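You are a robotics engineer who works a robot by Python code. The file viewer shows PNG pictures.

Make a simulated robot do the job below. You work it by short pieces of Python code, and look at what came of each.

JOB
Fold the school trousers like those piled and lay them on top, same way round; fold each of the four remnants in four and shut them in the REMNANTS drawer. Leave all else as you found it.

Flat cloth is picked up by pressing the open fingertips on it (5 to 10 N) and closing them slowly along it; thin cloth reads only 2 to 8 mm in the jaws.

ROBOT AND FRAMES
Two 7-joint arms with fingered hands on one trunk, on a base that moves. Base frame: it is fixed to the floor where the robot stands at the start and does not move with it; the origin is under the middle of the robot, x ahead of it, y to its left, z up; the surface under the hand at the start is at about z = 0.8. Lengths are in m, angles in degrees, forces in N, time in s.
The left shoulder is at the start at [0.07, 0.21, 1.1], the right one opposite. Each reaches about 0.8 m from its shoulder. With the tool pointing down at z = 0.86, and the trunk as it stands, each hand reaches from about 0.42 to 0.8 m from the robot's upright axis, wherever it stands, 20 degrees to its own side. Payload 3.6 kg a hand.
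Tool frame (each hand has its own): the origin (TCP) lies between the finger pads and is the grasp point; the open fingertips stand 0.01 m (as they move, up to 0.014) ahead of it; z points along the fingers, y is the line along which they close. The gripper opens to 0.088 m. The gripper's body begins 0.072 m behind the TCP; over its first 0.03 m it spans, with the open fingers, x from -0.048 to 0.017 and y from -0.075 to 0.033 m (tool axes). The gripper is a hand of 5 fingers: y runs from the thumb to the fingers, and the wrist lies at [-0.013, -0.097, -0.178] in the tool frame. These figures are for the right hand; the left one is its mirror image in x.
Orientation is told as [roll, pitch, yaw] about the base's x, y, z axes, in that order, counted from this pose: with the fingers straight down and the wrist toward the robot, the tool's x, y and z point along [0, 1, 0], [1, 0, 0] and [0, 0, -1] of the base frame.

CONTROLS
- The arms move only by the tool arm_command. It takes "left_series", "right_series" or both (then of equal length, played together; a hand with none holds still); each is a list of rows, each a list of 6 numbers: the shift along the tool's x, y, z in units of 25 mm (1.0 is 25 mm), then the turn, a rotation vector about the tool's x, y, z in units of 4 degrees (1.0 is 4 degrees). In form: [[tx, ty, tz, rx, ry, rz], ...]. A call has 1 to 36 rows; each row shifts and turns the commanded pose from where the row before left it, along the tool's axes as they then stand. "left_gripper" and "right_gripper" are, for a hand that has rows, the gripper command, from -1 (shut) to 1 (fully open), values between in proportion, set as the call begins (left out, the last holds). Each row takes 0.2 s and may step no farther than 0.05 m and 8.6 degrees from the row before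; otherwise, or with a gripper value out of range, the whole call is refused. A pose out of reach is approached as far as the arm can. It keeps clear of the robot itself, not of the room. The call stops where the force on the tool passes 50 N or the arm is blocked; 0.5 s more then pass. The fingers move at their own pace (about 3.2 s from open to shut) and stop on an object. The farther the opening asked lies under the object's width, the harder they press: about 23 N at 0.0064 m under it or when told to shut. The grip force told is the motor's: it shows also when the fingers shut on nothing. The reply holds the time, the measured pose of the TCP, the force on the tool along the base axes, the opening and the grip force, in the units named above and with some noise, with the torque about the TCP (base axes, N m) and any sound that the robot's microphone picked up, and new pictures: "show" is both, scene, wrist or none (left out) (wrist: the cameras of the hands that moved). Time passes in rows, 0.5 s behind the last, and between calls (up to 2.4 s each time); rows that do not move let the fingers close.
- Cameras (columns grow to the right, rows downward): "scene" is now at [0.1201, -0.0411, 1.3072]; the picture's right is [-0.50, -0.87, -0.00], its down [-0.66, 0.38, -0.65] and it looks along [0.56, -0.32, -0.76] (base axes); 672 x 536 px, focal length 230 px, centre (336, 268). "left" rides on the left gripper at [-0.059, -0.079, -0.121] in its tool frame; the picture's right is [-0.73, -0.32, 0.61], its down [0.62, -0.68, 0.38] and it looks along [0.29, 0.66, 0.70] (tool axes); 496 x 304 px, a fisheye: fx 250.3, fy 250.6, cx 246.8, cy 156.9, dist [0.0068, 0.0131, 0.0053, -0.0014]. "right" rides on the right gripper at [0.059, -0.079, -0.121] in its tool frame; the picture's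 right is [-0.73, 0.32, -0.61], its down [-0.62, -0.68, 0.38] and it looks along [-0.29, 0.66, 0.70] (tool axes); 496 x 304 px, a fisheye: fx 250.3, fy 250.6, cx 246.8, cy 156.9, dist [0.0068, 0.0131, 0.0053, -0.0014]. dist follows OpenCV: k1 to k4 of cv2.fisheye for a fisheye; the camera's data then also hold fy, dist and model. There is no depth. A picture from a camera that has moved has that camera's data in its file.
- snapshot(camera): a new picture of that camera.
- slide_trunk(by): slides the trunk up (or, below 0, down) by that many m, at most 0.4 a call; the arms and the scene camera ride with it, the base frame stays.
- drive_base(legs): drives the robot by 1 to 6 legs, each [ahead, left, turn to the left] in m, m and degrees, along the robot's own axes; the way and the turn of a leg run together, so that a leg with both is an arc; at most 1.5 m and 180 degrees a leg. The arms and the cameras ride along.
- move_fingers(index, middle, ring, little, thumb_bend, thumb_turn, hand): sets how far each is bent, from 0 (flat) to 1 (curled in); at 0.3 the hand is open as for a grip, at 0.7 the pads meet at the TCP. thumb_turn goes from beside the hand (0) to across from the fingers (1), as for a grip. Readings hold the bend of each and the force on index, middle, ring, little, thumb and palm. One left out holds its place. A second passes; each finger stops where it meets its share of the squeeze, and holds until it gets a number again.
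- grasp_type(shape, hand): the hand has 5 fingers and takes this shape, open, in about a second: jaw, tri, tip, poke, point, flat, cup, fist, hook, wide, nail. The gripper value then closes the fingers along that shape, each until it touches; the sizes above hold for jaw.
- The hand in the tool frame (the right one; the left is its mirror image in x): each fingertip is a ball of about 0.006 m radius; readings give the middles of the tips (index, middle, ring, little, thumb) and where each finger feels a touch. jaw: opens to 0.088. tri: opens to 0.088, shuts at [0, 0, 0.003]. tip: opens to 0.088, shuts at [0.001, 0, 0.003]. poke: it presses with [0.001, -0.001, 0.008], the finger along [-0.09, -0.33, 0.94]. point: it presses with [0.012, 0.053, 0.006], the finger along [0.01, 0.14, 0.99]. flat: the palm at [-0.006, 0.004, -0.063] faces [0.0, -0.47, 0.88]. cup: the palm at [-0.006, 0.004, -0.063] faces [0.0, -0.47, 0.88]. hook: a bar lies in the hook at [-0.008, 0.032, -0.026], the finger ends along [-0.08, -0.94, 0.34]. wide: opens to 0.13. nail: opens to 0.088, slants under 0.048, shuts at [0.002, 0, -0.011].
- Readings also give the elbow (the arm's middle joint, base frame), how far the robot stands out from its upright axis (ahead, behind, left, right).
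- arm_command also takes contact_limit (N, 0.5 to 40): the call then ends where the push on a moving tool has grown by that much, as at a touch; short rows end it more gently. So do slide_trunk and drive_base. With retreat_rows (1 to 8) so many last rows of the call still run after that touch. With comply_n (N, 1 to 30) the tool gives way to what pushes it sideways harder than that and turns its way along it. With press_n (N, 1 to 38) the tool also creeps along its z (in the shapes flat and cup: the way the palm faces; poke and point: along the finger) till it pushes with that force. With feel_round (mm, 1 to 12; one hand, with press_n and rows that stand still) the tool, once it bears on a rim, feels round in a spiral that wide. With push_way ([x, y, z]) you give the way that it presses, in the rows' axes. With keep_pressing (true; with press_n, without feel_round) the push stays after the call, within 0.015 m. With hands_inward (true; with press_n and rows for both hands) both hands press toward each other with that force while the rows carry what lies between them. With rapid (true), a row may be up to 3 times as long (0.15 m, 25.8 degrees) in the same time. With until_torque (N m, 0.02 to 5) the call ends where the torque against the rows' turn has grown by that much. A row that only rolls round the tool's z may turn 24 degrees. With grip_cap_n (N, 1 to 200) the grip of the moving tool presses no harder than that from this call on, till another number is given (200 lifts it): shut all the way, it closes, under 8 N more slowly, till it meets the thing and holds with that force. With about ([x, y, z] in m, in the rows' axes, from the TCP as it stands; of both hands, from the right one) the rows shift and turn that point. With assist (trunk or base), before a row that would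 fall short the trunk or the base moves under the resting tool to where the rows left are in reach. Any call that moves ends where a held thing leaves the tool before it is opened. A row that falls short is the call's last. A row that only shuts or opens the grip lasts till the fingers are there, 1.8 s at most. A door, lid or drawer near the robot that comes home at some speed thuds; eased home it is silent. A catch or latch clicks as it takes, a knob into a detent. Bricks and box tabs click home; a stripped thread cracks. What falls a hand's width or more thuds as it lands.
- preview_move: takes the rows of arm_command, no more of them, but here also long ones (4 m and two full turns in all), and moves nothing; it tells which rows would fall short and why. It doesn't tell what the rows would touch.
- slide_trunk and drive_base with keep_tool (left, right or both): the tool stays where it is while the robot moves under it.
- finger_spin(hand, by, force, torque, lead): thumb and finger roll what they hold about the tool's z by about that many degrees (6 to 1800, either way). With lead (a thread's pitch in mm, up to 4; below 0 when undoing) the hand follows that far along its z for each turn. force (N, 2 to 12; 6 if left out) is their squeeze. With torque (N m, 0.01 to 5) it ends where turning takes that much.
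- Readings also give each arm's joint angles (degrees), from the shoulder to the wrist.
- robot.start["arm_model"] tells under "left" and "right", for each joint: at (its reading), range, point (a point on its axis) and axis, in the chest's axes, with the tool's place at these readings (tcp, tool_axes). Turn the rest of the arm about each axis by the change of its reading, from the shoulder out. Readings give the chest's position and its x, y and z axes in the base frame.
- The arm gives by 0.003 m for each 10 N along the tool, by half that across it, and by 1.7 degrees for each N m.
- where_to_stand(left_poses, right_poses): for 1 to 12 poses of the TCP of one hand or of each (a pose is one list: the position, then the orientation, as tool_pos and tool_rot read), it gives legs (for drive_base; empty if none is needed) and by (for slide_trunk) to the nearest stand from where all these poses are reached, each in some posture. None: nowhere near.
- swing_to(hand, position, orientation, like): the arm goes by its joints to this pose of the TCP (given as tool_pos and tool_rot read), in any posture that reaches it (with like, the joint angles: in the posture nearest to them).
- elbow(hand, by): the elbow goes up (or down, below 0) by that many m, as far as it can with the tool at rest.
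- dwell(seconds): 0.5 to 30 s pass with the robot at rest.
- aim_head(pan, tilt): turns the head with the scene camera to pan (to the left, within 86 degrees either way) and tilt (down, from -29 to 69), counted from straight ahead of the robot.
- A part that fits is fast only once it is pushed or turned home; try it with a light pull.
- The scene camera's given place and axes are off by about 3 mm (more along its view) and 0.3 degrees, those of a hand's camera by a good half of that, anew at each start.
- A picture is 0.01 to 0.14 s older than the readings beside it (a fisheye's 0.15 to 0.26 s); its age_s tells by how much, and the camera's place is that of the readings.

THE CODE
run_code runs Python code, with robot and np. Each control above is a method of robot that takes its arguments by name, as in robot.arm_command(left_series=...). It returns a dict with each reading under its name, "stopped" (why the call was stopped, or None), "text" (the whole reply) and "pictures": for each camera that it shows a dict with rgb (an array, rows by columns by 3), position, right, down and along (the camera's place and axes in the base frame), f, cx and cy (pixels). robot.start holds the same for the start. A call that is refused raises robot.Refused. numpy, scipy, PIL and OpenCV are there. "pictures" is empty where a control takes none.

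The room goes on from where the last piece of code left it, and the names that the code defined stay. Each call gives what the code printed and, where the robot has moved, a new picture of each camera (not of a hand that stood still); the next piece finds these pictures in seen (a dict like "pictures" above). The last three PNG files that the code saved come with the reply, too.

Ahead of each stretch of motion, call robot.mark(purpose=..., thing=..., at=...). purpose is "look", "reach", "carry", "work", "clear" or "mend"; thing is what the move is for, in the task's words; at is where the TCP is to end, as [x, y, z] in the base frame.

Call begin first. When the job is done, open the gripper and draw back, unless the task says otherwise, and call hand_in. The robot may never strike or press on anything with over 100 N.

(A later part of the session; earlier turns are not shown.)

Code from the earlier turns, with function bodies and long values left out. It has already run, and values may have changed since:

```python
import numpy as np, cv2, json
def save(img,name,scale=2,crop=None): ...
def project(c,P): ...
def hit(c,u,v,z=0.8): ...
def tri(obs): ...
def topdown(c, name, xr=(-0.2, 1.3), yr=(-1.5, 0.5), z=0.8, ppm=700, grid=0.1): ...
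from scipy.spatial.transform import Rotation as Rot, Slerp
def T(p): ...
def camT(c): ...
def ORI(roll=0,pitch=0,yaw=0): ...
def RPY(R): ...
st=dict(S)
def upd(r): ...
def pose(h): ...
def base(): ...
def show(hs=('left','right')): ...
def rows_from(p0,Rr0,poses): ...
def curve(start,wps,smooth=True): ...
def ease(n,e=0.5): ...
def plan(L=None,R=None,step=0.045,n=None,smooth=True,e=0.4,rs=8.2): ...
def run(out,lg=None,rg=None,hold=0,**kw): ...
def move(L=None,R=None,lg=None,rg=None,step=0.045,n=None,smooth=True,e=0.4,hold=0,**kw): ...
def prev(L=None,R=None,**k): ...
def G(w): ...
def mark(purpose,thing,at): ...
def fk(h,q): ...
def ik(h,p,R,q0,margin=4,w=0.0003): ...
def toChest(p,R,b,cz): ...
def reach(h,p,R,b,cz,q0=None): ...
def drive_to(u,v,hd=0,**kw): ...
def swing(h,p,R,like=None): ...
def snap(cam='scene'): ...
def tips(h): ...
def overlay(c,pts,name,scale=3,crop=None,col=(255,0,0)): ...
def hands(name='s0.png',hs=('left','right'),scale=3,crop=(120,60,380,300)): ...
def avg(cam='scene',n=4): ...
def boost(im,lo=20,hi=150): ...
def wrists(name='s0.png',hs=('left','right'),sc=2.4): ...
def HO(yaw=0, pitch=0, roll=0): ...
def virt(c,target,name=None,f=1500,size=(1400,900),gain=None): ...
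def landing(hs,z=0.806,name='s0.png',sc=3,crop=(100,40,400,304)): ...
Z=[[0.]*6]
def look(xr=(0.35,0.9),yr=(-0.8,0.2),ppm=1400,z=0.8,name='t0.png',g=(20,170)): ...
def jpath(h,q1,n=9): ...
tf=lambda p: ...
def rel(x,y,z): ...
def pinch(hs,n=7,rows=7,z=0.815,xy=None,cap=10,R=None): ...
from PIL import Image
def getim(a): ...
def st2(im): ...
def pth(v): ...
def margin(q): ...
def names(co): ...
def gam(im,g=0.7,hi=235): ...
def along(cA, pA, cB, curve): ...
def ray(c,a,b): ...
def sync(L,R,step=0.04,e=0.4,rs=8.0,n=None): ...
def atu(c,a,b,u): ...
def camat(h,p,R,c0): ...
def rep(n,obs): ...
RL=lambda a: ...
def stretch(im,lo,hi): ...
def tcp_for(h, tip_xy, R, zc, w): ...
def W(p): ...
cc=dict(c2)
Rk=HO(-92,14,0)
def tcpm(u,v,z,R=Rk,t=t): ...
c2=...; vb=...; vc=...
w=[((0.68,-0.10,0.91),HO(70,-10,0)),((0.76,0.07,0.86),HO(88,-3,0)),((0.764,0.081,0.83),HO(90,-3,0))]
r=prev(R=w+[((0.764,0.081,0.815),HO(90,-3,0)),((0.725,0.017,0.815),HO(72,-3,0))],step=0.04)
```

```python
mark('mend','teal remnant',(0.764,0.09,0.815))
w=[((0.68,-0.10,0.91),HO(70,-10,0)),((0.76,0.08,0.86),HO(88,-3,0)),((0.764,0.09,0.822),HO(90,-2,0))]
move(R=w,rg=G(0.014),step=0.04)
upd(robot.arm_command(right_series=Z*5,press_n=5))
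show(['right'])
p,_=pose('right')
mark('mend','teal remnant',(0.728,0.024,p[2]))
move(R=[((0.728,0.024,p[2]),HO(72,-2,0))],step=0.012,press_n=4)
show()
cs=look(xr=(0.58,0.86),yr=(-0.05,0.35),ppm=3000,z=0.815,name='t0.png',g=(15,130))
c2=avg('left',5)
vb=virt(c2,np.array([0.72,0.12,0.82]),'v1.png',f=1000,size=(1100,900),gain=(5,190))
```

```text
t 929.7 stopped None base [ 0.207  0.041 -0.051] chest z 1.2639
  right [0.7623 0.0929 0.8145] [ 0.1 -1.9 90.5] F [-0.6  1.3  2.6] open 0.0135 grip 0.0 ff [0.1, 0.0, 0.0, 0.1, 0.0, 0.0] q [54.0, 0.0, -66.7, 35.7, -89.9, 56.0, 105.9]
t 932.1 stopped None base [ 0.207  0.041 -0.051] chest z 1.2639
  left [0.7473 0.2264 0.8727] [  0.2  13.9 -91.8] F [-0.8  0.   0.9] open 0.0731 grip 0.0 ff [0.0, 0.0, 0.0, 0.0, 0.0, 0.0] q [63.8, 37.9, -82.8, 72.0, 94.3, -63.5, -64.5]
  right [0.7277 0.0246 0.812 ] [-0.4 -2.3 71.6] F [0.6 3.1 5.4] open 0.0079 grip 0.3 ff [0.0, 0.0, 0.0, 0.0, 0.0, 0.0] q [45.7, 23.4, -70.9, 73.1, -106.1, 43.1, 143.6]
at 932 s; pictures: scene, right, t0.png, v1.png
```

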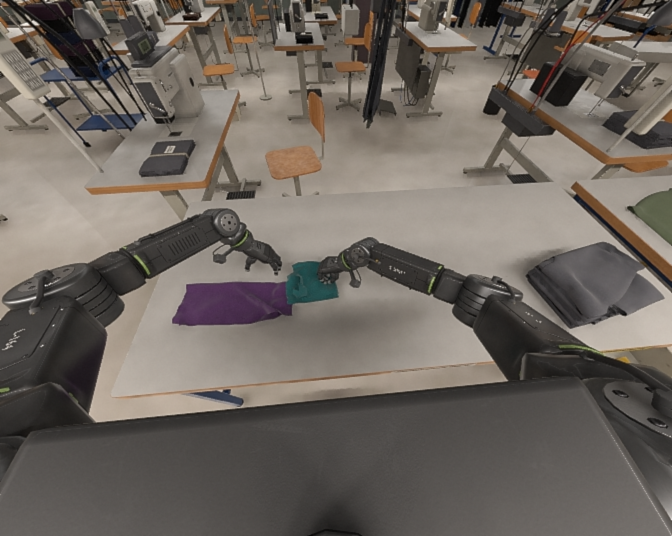

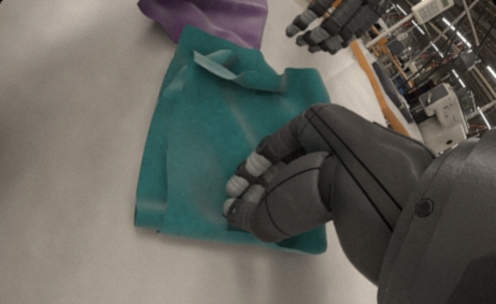

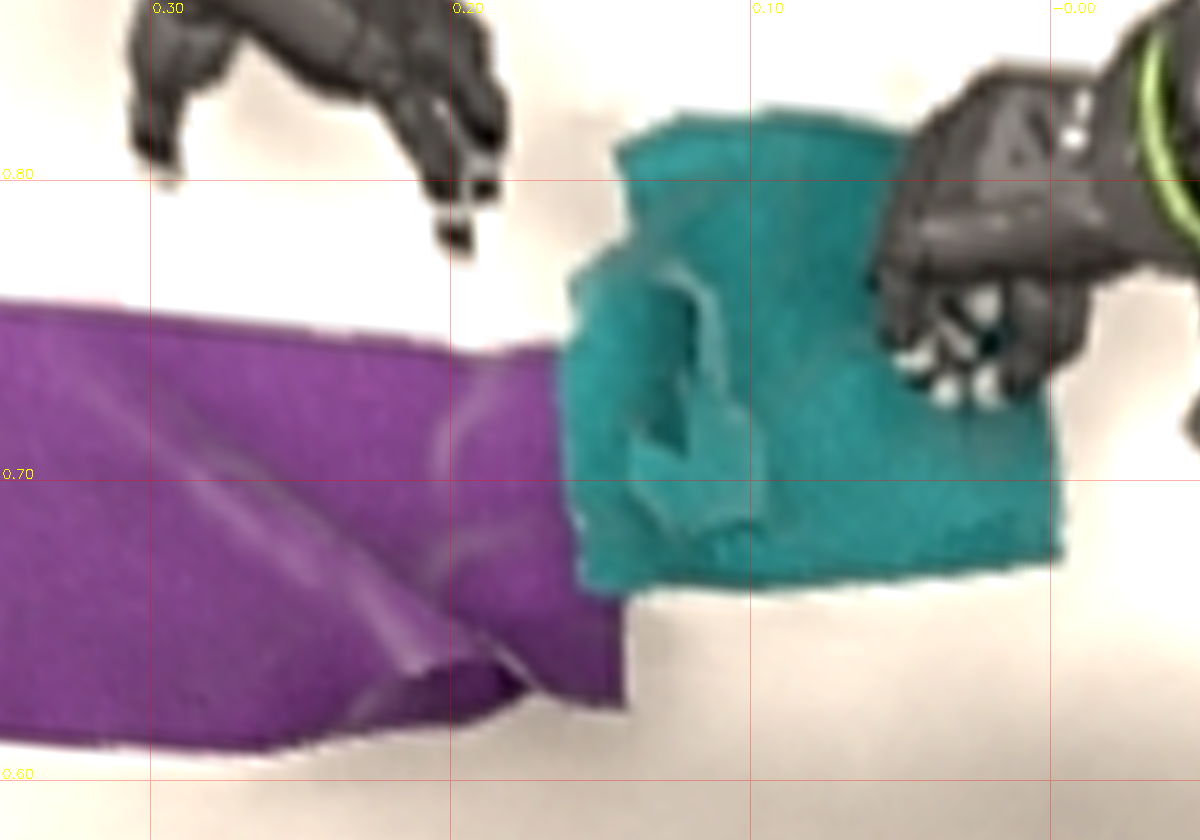

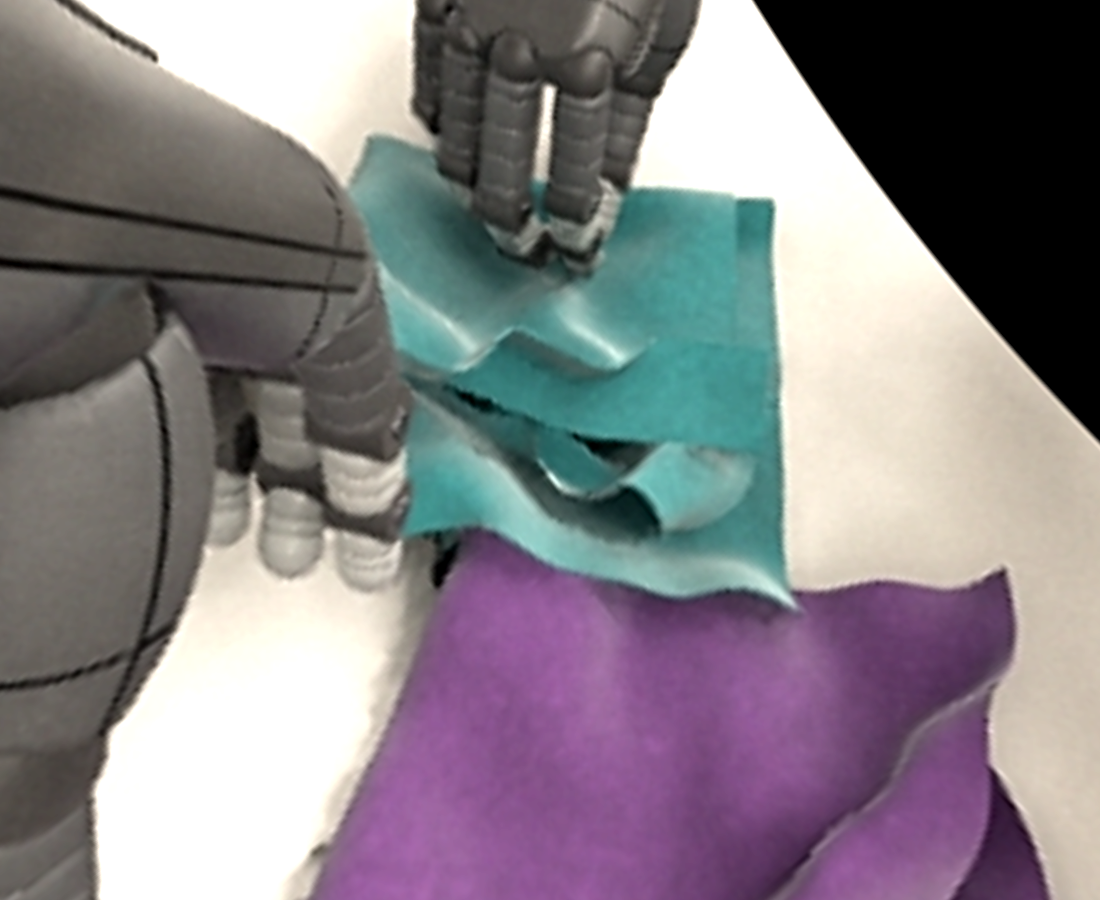

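```python
c3=avg('right',5)
vc=virt(c3,np.array([0.71,0.10,0.815]),'v2.png',f=1100,size=(1100,900),gain=(5,130))
for p in [(775,345),(655,340),(622,370),(520,332),(470,365),(775,447),(600,430)]: print(p,np.round(hit(vb,*p,0.812),3),np.round(hit(vb,*p,0.825),3))
print(tips('right'))
cc=dict(c3); cc['rgb']=boost(c3['rgb'],5,130)
topdown(cc,'t1.png',xr=(0.6,0.86),yr=(-0.05,0.25),ppm=3200,z=0.812)
```

```text
(775, 345) [0.666 0.063 0.812] [0.668 0.077 0.825]
(655, 340) [0.7   0.068 0.812] [0.699 0.081 0.825]
(622, 370) [0.707 0.081 0.812] [0.706 0.094 0.825]
(520, 332) [0.738 0.072 0.812] [0.735 0.085 0.825]
(470, 365) [0.749 0.087 0.812] [0.745 0.1   0.825]
(775, 447) [0.665 0.101 0.812] [0.666 0.113 0.825]
(600, 430) [0.71  0.104 0.812] [0.708 0.116 0.825]
[[0.72555086 0.03523359 0.80933805]
 [0.73921418 0.03005705 0.80961565]
 [0.7513637  0.02229564 0.81307395]
 [0.76452609 0.01899357 0.82281704]
 [0.725884   0.01976819 0.81089067]]
at 932 s; pictures: v2.png, t1.png
```

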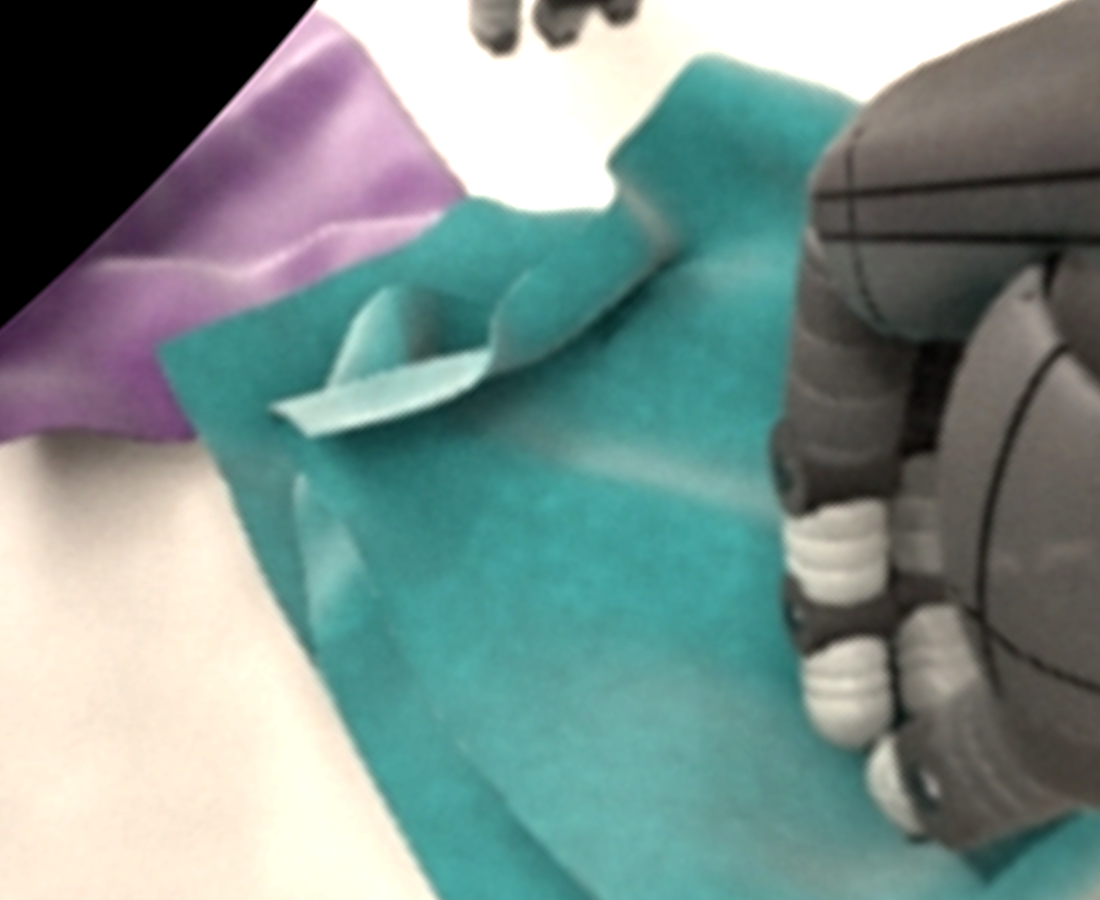

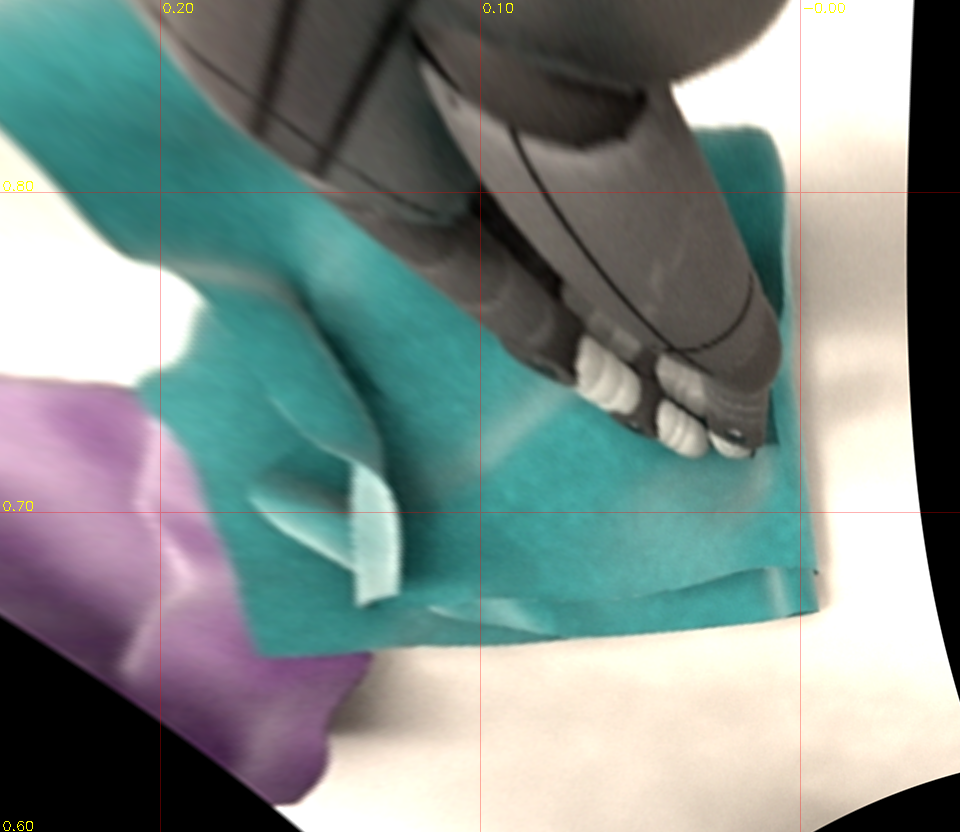

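```python
print(tri([(vb,775,345),(vc,308,436)]),tri([(vb,775,447),(vc,272,408)]),tri([(vb,520,332),(vc,530,270)]))
Rk=HO(-90,12,0)
t=np.array([0.009,0.05,0.003])
def tcpm(u,v,z,R=Rk,t=t): return np.array([u,v,z])-R@t
w=[(tcpm(0.70,0.11,0.875),Rk),(tcpm(0.688,0.081,0.852),Rk),(tcpm(0.688,0.080,0.816),Rk),(tcpm(0.692,0.105,0.8135),Rk),(tcpm(0.697,0.135,0.815),Rk),(tcpm(0.70,0.158,0.821),Rk),(tcpm(0.70,0.175,0.86),Rk)]
r=prev(L=w,step=0.016)
if 'every row' in r['text']:
    mark('mend','teal remnant',w[-1][0])
    move(L=w,lg=1,step=0.016)
    show(); print(tips('left'))
    c3=avg('right',4); c2=avg('left',5)
    vc=virt(c3,np.array([0.71,0.10,0.815]),'v2.png',f=1100,size=(1100,800),gain=(5,130))
    vb=virt(c2,np.array([0.71,0.12,0.82]),'v1.png',f=1000,size=(1100,800),gain=(5,190))
    cs=look(xr=(0.58,0.86),yr=(-0.05,0.35),ppm=3000,z=0.815,name='t0.png',g=(15,130))
```

```text
(array([0.66872596, 0.09081718, 0.83746342]), [array([2.7, 0.7]), array([ 4.8, -1. ])]) (array([0.66693949, 0.11478686, 0.82736203]), [array([-2.1, -0.5]), array([-3.1,  0.5])]) (array([0.72089137, 0.11214492, 0.84585644]), [array([32.7, 20.4]), array([ 47.6, -25.3])])
26 rows: every row is in reach
left fingertips at the last pose, as now bent (base frame): [[0.706, -0.075, 0.861], [0.719, -0.079, 0.861], [0.732, -0.085, 0.865], [0.743, -0.092, 0.878], [0.74, 0.001, 0.88]]
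t 938.6 stopped None base [ 0.207  0.041 -0.051] chest z 1.263
  left [0.6914 0.2229 0.8738] [ -0.1  11.9 -90. ] F [-0.5  0.   1. ] open 0.0828 grip 0.1 ff [0.0, 0.0, 0.0, 0.0, 0.0, 0.0] q [61.1, 47.0, -83.8, 89.4, 91.1, -58.6, -54.5]
  right [0.7276 0.0243 0.8119] [-0.4 -2.2 71.6] F [0.9 2.5 5.6] open 0.0083 grip 0.8 ff [0.1, 0.1, 0.0, 0.1, 0.1, 0.1] q [45.8, 23.4, -70.8, 73.2, -106.2, 43.2, 143.8]
[[0.68559104 0.17519784 0.86131624]
 [0.7007901  0.17504655 0.86064132]
 [0.71459562 0.17429031 0.86331633]
 [0.72852337 0.17345955 0.87895435]
 [0.69150983 0.27309688 0.88367236]]
at 939 s; pictures: scene, left, v2.png, v1.png, t0.png
```

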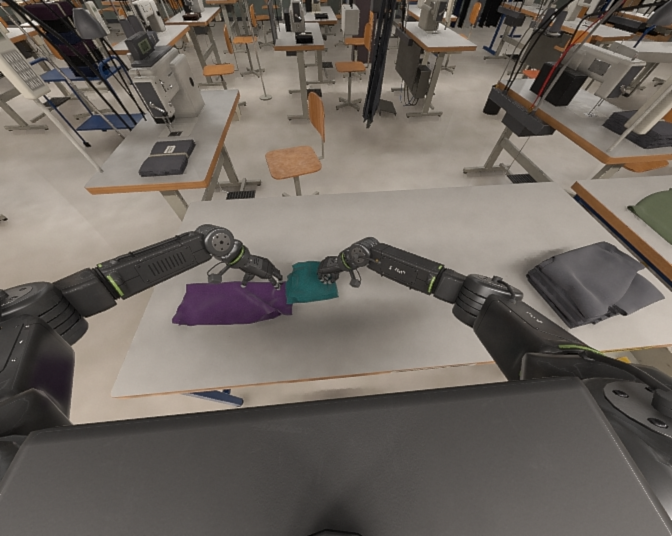

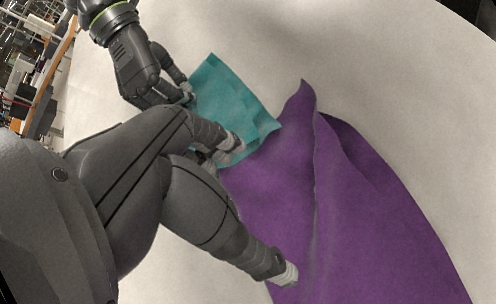

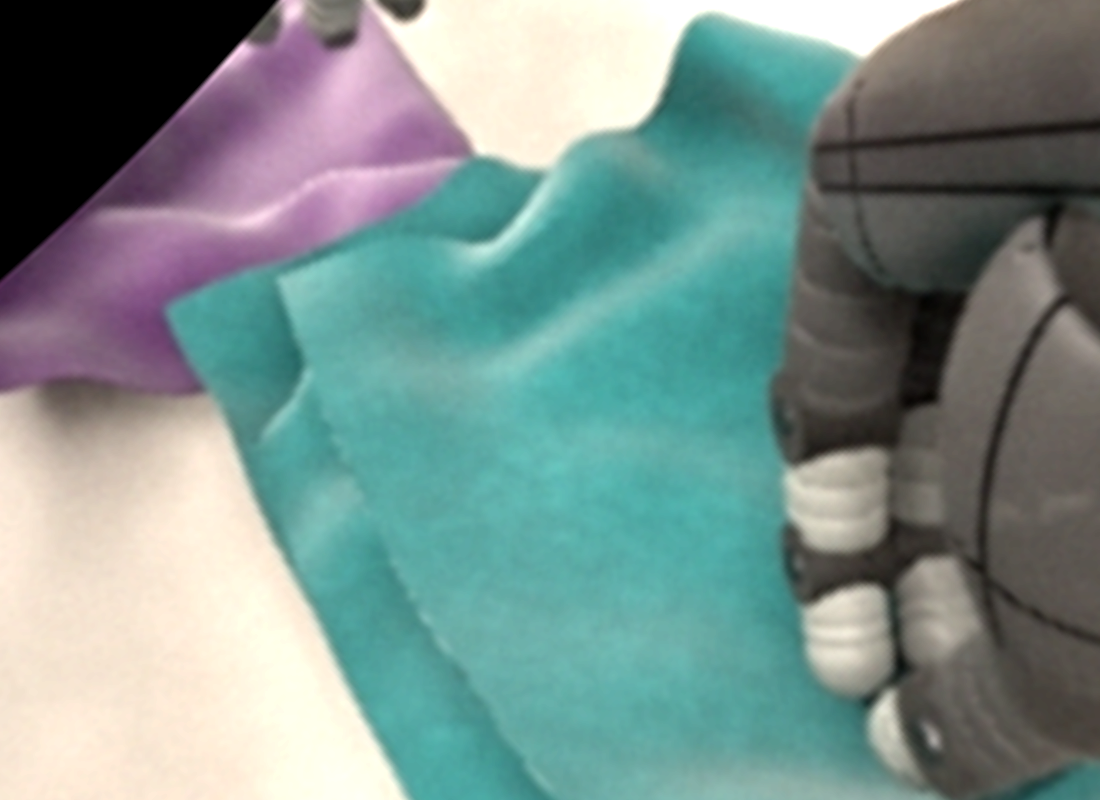

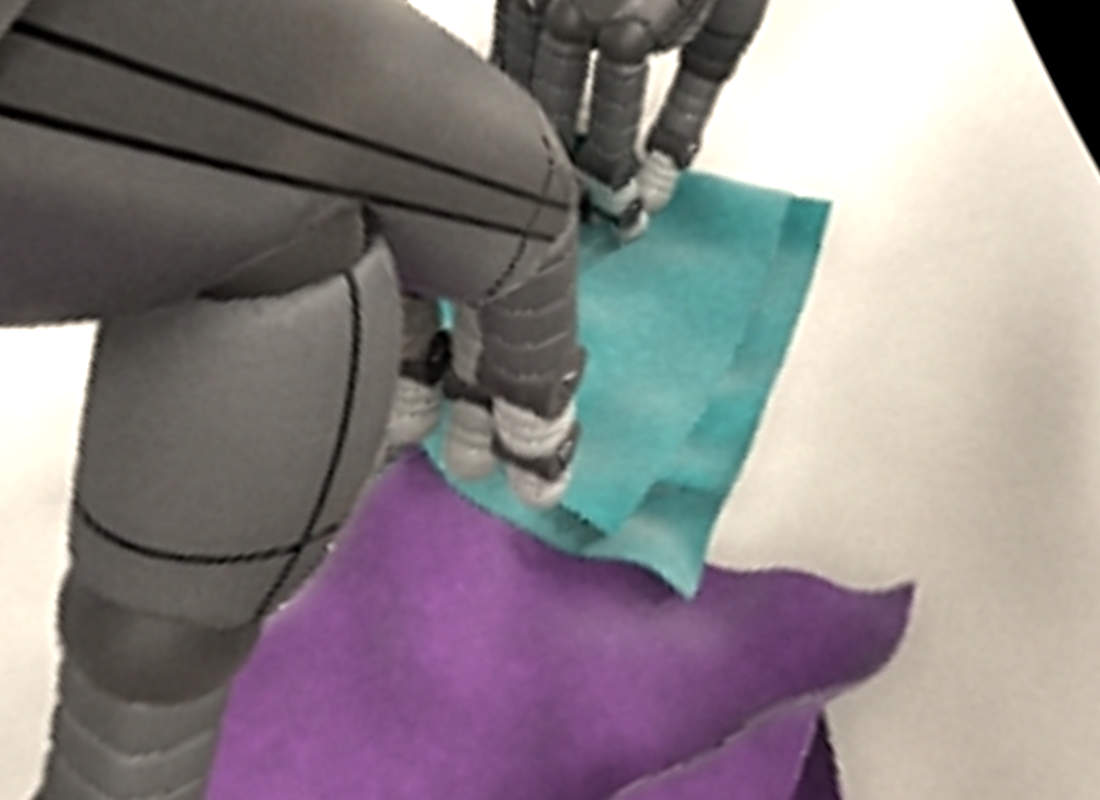

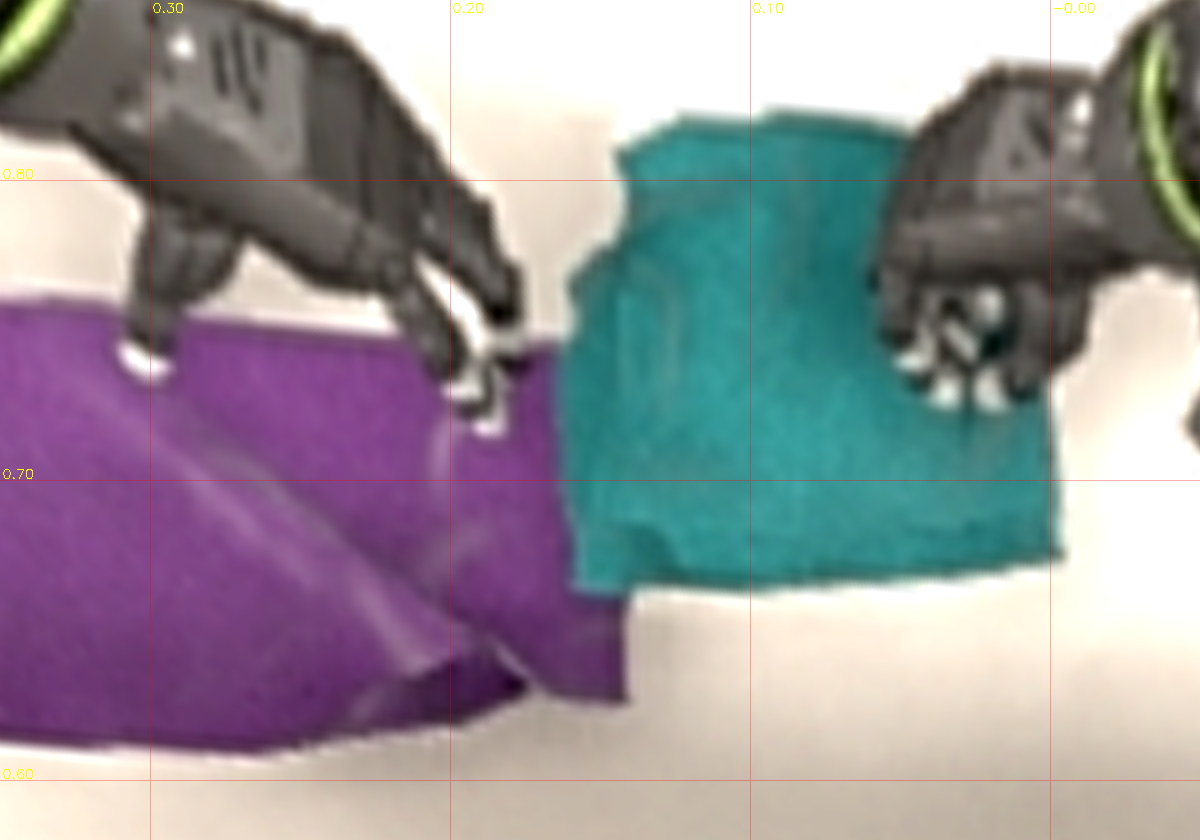

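```python
cs=look(xr=(0.56,0.82),yr=(0.1,0.56),ppm=2800,z=0.808,name='t0.png',g=(10,120))
cc=dict(c2); cc['rgb']=boost(c2['rgb'],5,170)
topdown(cc,'t1.png',xr=(0.56,0.82),yr=(0.1,0.4),ppm=2800,z=0.81)
for b in [(0.207,0.2,0),(0.207,0.3,0),(0.207,0.36,0),(0.2,0.2,15)]:
    print(b,'R end',reach('right',(0.69,0.46,0.812),HO(90,2,0),b,1.26,q0=[54,0,-67,36,-90,56,106])[:2],'R land',reach('right',(0.69,0.21,0.83),HO(90,-20,0),b,1.26,q0=[54,0,-67,36,-90,56,106])[:2],'R T',reach('right',(0.74,0.02,0.812),HO(90,0,0),b,1.26,q0=[54,0,-67,36,-90,56,106])[:2],'L',reach('left',(0.69,0.31,0.812),HO(-90,0,0),b,1.26,q0=st['left_joint angles'])[:2])
```

```text
(0.207, 0.2, 0) R end (array([ 56., -19., -90.,  35., -93.,  37., 134.]), np.float64(0.0344)) R land (array([ 38.,  22., -58.,  69., -80.,  53., 103.]), np.float64(0.0)) R T (array([ 47.,  32., -61.,  57., -83.,  65.,  96.]), np.float64(0.0)) L (array([ 52.,  36., -80.,  76.,  98., -50., -66.]), np.float64(0.0))
(0.207, 0.3, 0) R end (array([  52.,   -8.,  -76.,   44., -103.,   50.,  130.]), np.float64(0.0)) R land (array([ 36.,  33., -54.,  71., -71.,  59.,  93.]), np.float64(0.0)) R T (array([ 48.,  36., -57.,  45., -78.,  73.,  81.]), np.float64(0.0)) L (array([ 54.,  23., -83.,  72.,  91., -47., -54.]), np.float64(0.0))
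(0.207, 0.36, 0) R end (array([  50.,    4.,  -74.,   59., -104.,   52.,  132.]), np.float64(0.0)) R land (array([ 34.,  37., -49.,  68., -69.,  65.,  88.]), np.float64(0.0)) R T (array([ 54.,  35., -65.,  27., -68.,  77.,  67.]), np.float64(0.0)) L (array([ 54.,  14., -84.,  66.,  88., -46., -50.]), np.float64(0.0))
(0.2, 0.2, 15) R end (array([  54.,   -7.,  -73.,   37., -104.,   45.,  136.]), np.float64(0.0)) R land (array([ 27.,  41., -50.,  83., -76.,  45., 105.]), np.float64(0.0)) R T (array([ 35.,  54., -55.,  71., -75.,  57.,  99.]), np.float64(0.0)) L (array([ 56.,  11., -80.,  53.,  99., -59., -78.]), np.float64(0.0))
at 939 s; pictures: t0.png, t1.png
```

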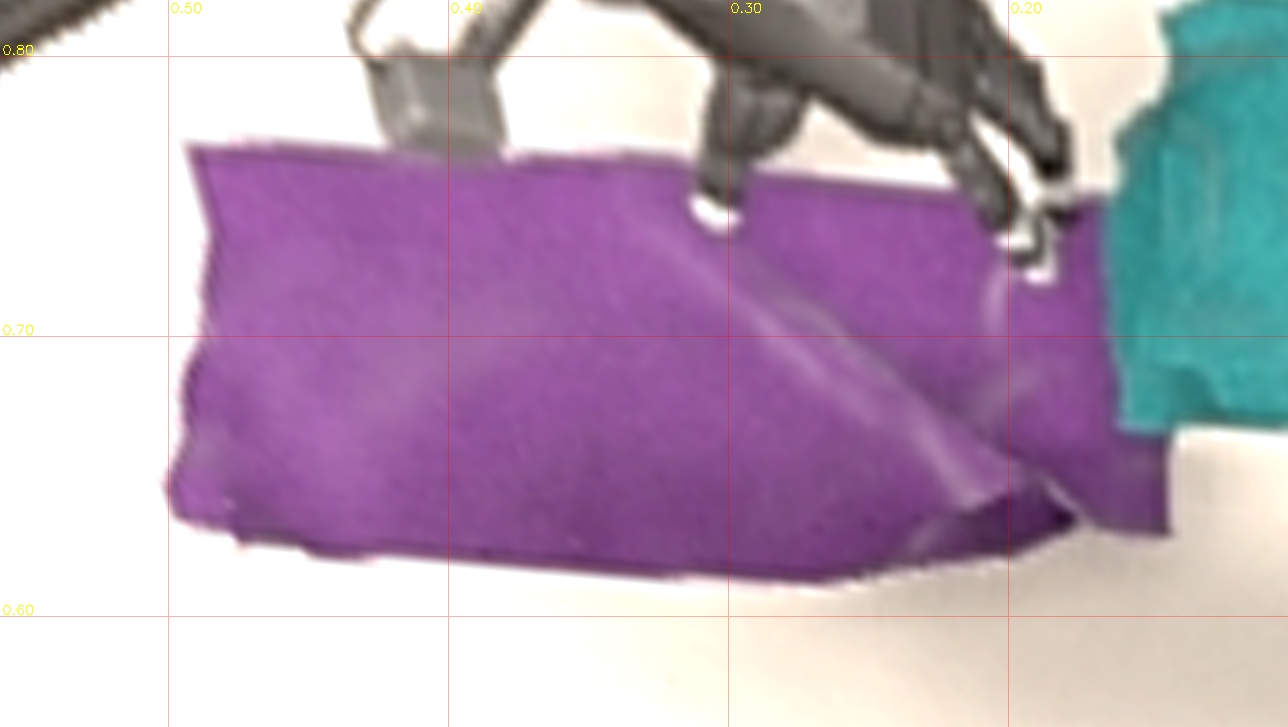

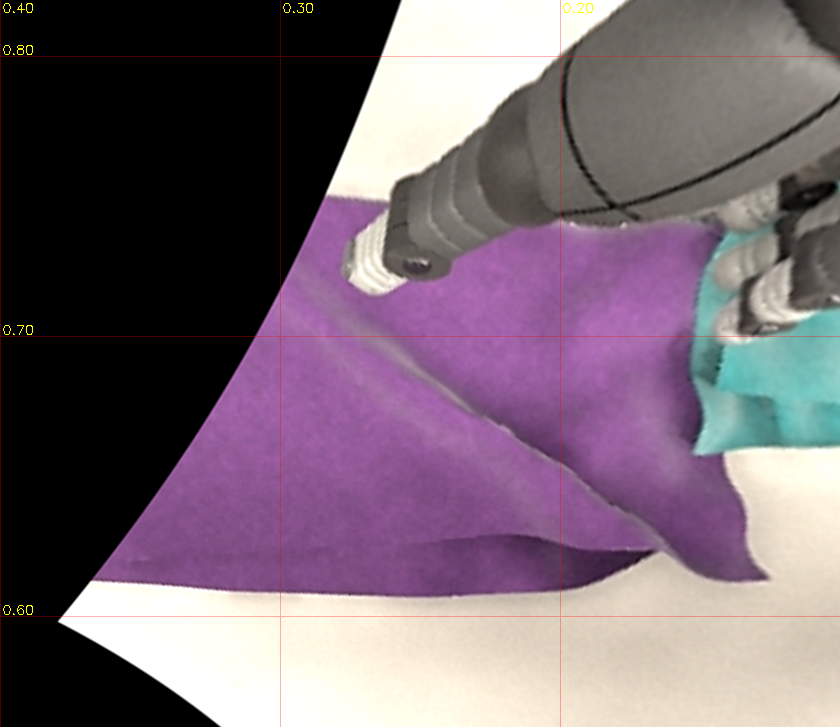

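```python
wl=[((0.66,0.29,0.91),HO(-80,0,0)),((0.59,0.41,0.93),HO(-65,-15,0))]
wr=[((0.728,0.03,0.865),HO(74,-2,0)),((0.705,0.10,0.90),HO(85,0,0))]
out,ok=sync(wl,wr,0.035)
if ok:
    mark('clear','teal remnant',wr[-1][0])
    run(out,lg=G(0.04),rg=G(0.014))
    mark('reach','purple remnant',(0.69,0.46,0.86))
    drive_to(0.207,0.31,0)
    show()
    cs=look(xr=(0.56,0.86),yr=(-0.05,0.56),ppm=2000,z=0.808,name='t0.png',g=(10,130))
    c2=avg('left',5)
    vb=virt(c2,np.array([0.69,0.47,0.81]),'v1.png',f=1800,size=(1100,800),gain=(5,170))
```

```text
8 rows; dist [0.226 0.246 0.269 0.292 0.309 0.32  0.327 0.332] every row is in reach
t 944.3 stopped None base [0.207 0.299 0.249] chest z 1.2629
  left [0.5884 0.6787 0.9288] [  0.1 -15.1 -65.2] F [-0.6  0.4 -0.3] open 0.0387 grip 0.2 ff [0.0, 0.0, 0.0, 0.0, 0.0, 0.1] q [34.2, 90.2, -69.6, 99.1, 153.1, -43.0, -103.5]
  right [0.7037 0.3688 0.8976] [ 0.2  0.1 85. ] F [-0.4  0.6  0.3] open 0.0151 grip 0.1 ff [0.0, 0.1, 0.0, 0.0, 0.1, 0.0] q [54.8, 16.7, -72.2, 79.4, -104.7, 57.1, 146.8]
at 944 s; pictures: scene, right, left, t0.png, v1.png
```

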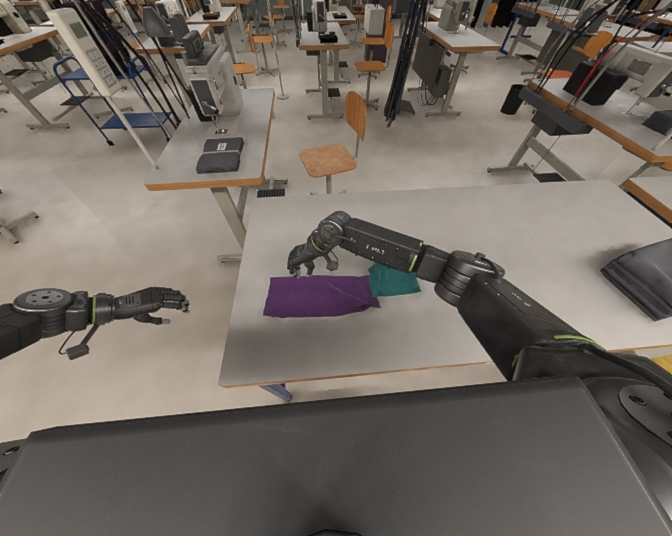

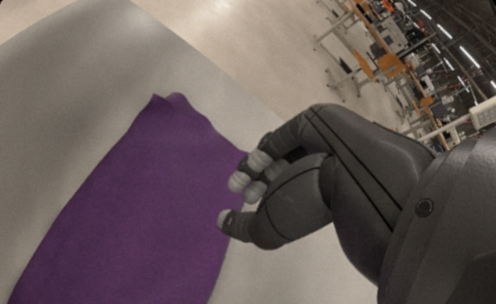

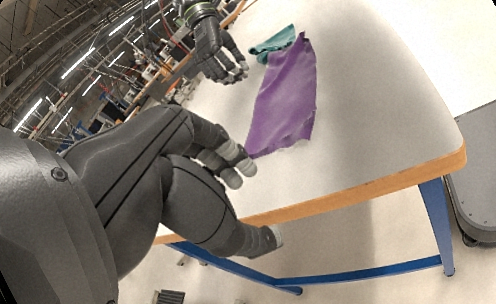

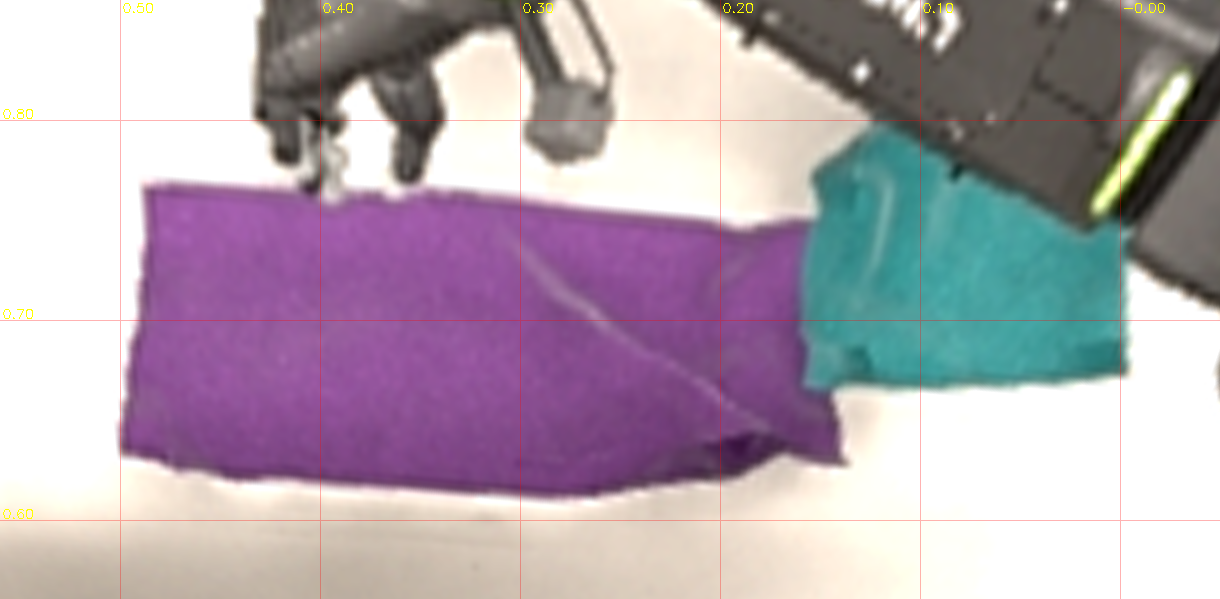

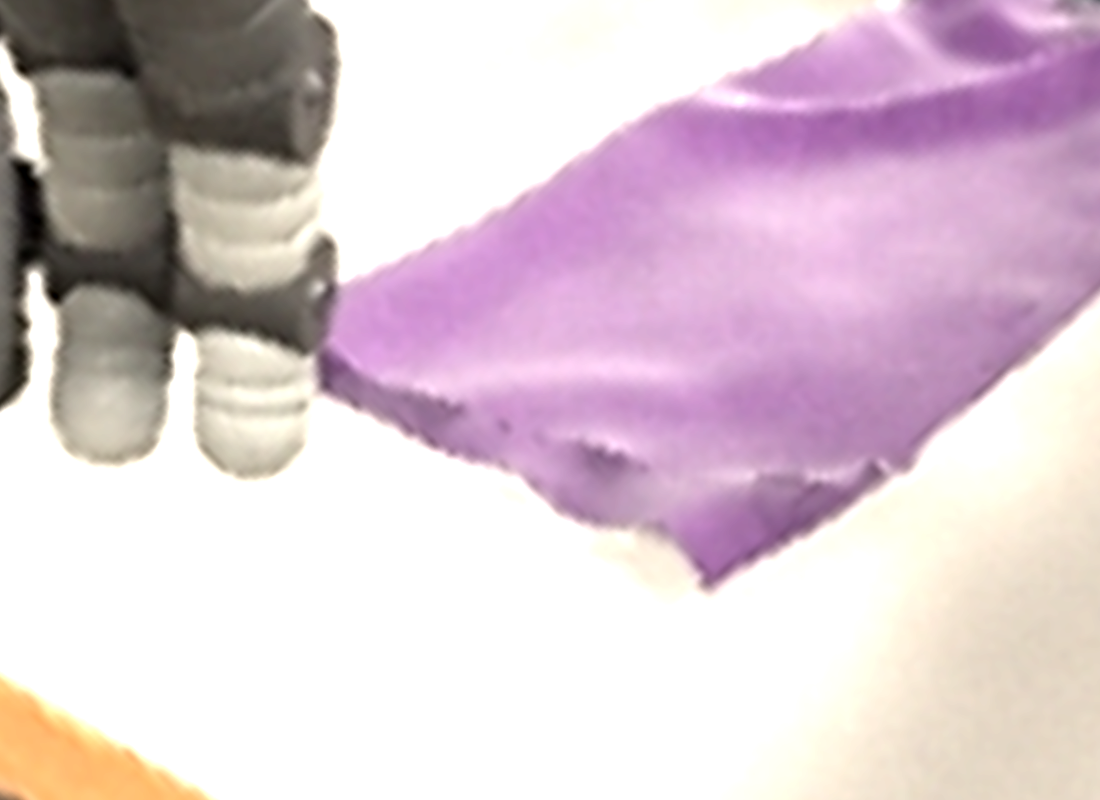

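```python
w=[((0.70,0.44,0.875),HO(87,1,0)),((0.698,0.459,0.845),HO(86,2,0))]
r=prev(R=w+[((0.698,0.459,0.81),HO(86,2,0))],step=0.03)
if 'every row' in r['text']:
    move(R=w,rg=G(0.038),step=0.03)
    show(['right']); print(tips('right'))
    landing(['right'],z=0.803)
    c2=avg('left',5); cc=dict(c2); cc['rgb']=boost(c2['rgb'],5,190)
    g=tips('right'); g[:,2]=0.803
    vb=virt(cc,np.array([0.69,0.47,0.81]),None,f=1800,size=(1100,700))
    Image.fromarray(overlay(vb,list(g),None,1)).save('v1.png')
```

```text
6 rows: every row is in reach
right fingertips at the last pose, as now bent (base frame): [[0.816, 0.193, 0.807], [0.829, 0.188, 0.807], [0.842, 0.182, 0.81], [0.854, 0.179, 0.82], [0.81, 0.168, 0.809]]
t 945.9 stopped None base [0.207 0.299 0.149] chest z 1.2628
  right [0.698  0.4578 0.8453] [ 0.   1.9 86.2] F [-1.2  1.  -0.3] open 0.0374 grip 0.1 ff [0.0, 0.1, 0.1, 0.0, 0.1, 0.0] q [54.6, -1.9, -77.8, 56.7, -106.1, 50.9, 142.7]
[[0.69466963 0.48234681 0.84149266]
 [0.70861853 0.48263761 0.84155282]
 [0.72139741 0.48189623 0.84445123]
 [0.73449586 0.48297236 0.85439268]
 [0.69633045 0.43277573 0.84363025]]
at 946 s; pictures: scene, right, s0.png, v1.png
```

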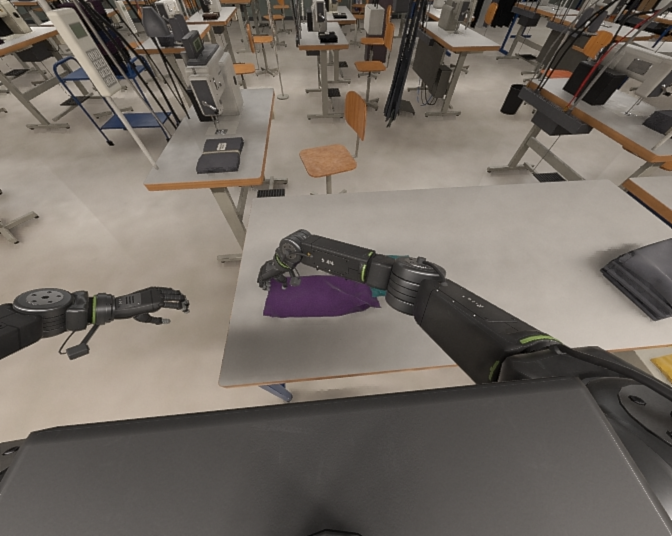

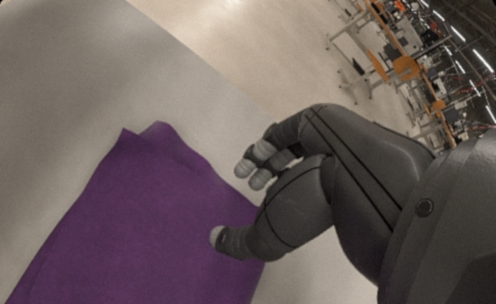

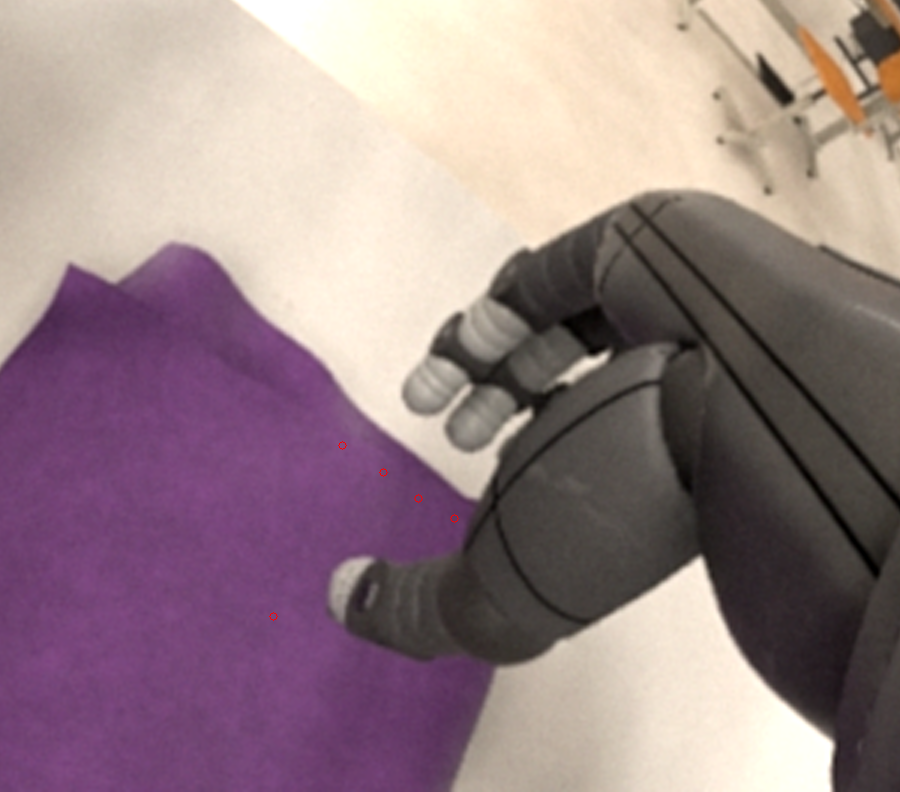

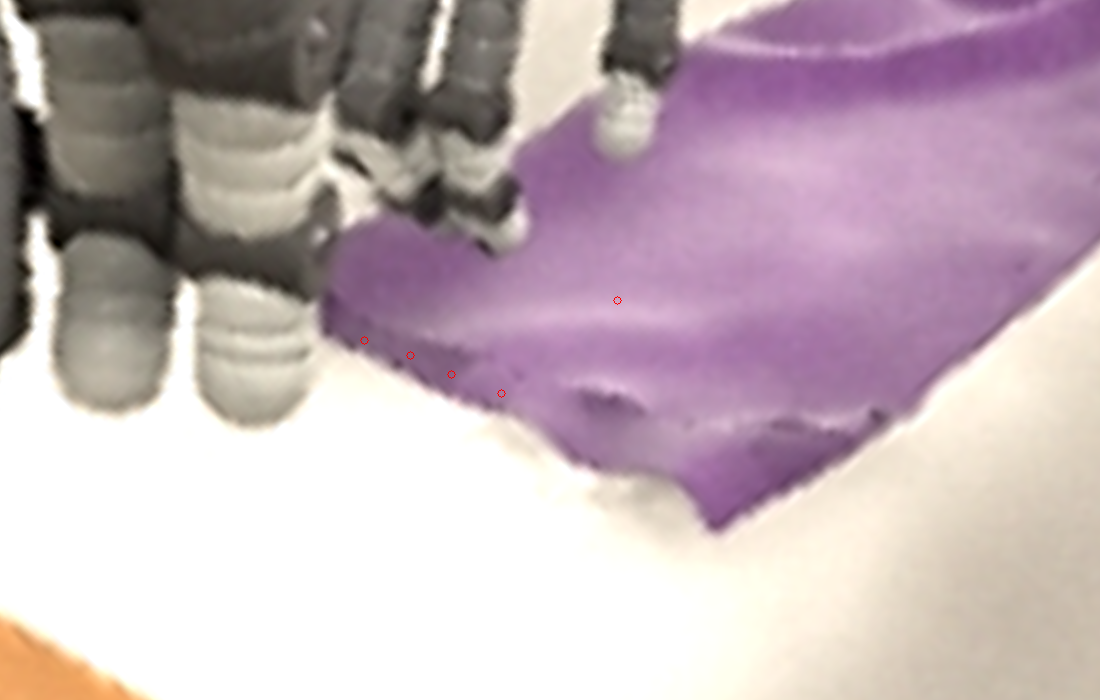

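```python
mark('reach','purple remnant',(0.698,0.458,0.812))
move(R=[((0.698,0.458,0.815),HO(86,1.5,0))],step=0.02)
upd(robot.arm_command(right_series=Z*4,press_n=8))
show(['right'])
rv=Rot.from_matrix(HO(86,1.5,0).T@HO(86,2.5,0)).as_rotvec(degrees=True)/4
rows=[[0,0,0,*(rv/6)] for _ in range(6)]+Z*3
upd(robot.arm_command(right_series=[[float(x) for x in r] for r in rows],right_gripper=-1,press_n=8,grip_cap_n=12))
show(['right']); print(st['right_fingertips'])
mark('work','purple remnant',(0.69,0.21,0.84))
move(R=[((0.698,0.446,0.857),HO(86,-2,0))],step=0.02)
show(['right']); print(st['right_fingertips'])
c2=avg('left',5); c3=avg('right',4)
vb=virt(c2,np.array([0.69,0.45,0.825]),'v1.png',f=1800,size=(1100,700),gain=(5,190))
vc=virt(c3,np.array([0.69,0.45,0.83]),'v2.png',f=900,size=(1100,800),gain=(5,130))
cs=look(xr=(0.56,0.86),yr=(-0.05,0.56),ppm=2000,z=0.808,name='t0.png',g=(10,130))
```

```text
t 948.2 stopped None base [0.207 0.299 0.149] chest z 1.2633
  right [0.6978 0.4594 0.8112] [-0.1  1.  85.7] F [0.2 0.1 8.9] open 0.0373 grip 0.0 ff [0.0, 0.0, 0.1, 0.0, 0.0, 0.1] q [55.0, -4.5, -84.8, 48.2, -96.9, 43.4, 136.4]
t 950.6 stopped None base [0.207 0.299 0.149] chest z 1.2632
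  right [0.6982 0.458  0.811 ] [-0.1  2.6 85.7] F [-0.4 -1.4  8.4] open 0.0 grip 11.8 ff [0.0, 0.0, 0.1, 0.0, 0.0, 0.1] q [55.7, -5.2, -85.6, 47.4, -97.6, 44.4, 137.7]
[[0.0058, 0.0028, 0.0024], [-0.0094, 0.0018, 0.0017], [-0.0238, -0.0011, 0.0001], [-0.0359, -0.0003, -0.0095], [-0.0004, -0.0078, 0.0031]]
t 951.9 stopped None base [0.207 0.299 0.249] chest z 1.2631
  right [0.6973 0.4465 0.8544] [ 0.2 -2.  86.2] F [-0.4  0.3 -0.2] open 0.0 grip 11.8 ff [0.1, 0.0, 0.0, 0.0, 0.0, 0.1] q [57.7, 3.5, -83.9, 62.5, -97.6, 45.0, 142.7]
[[0.0072, 0.0018, 0.0039], [-0.0094, 0.002, 0.0028], [-0.0238, -0.0011, 0.0001], [-0.0359, -0.0003, -0.0095], [-0.0001, -0.0058, 0.0023]]
at 954 s; pictures: scene, right, v1.png, v2.png, t0.png
```

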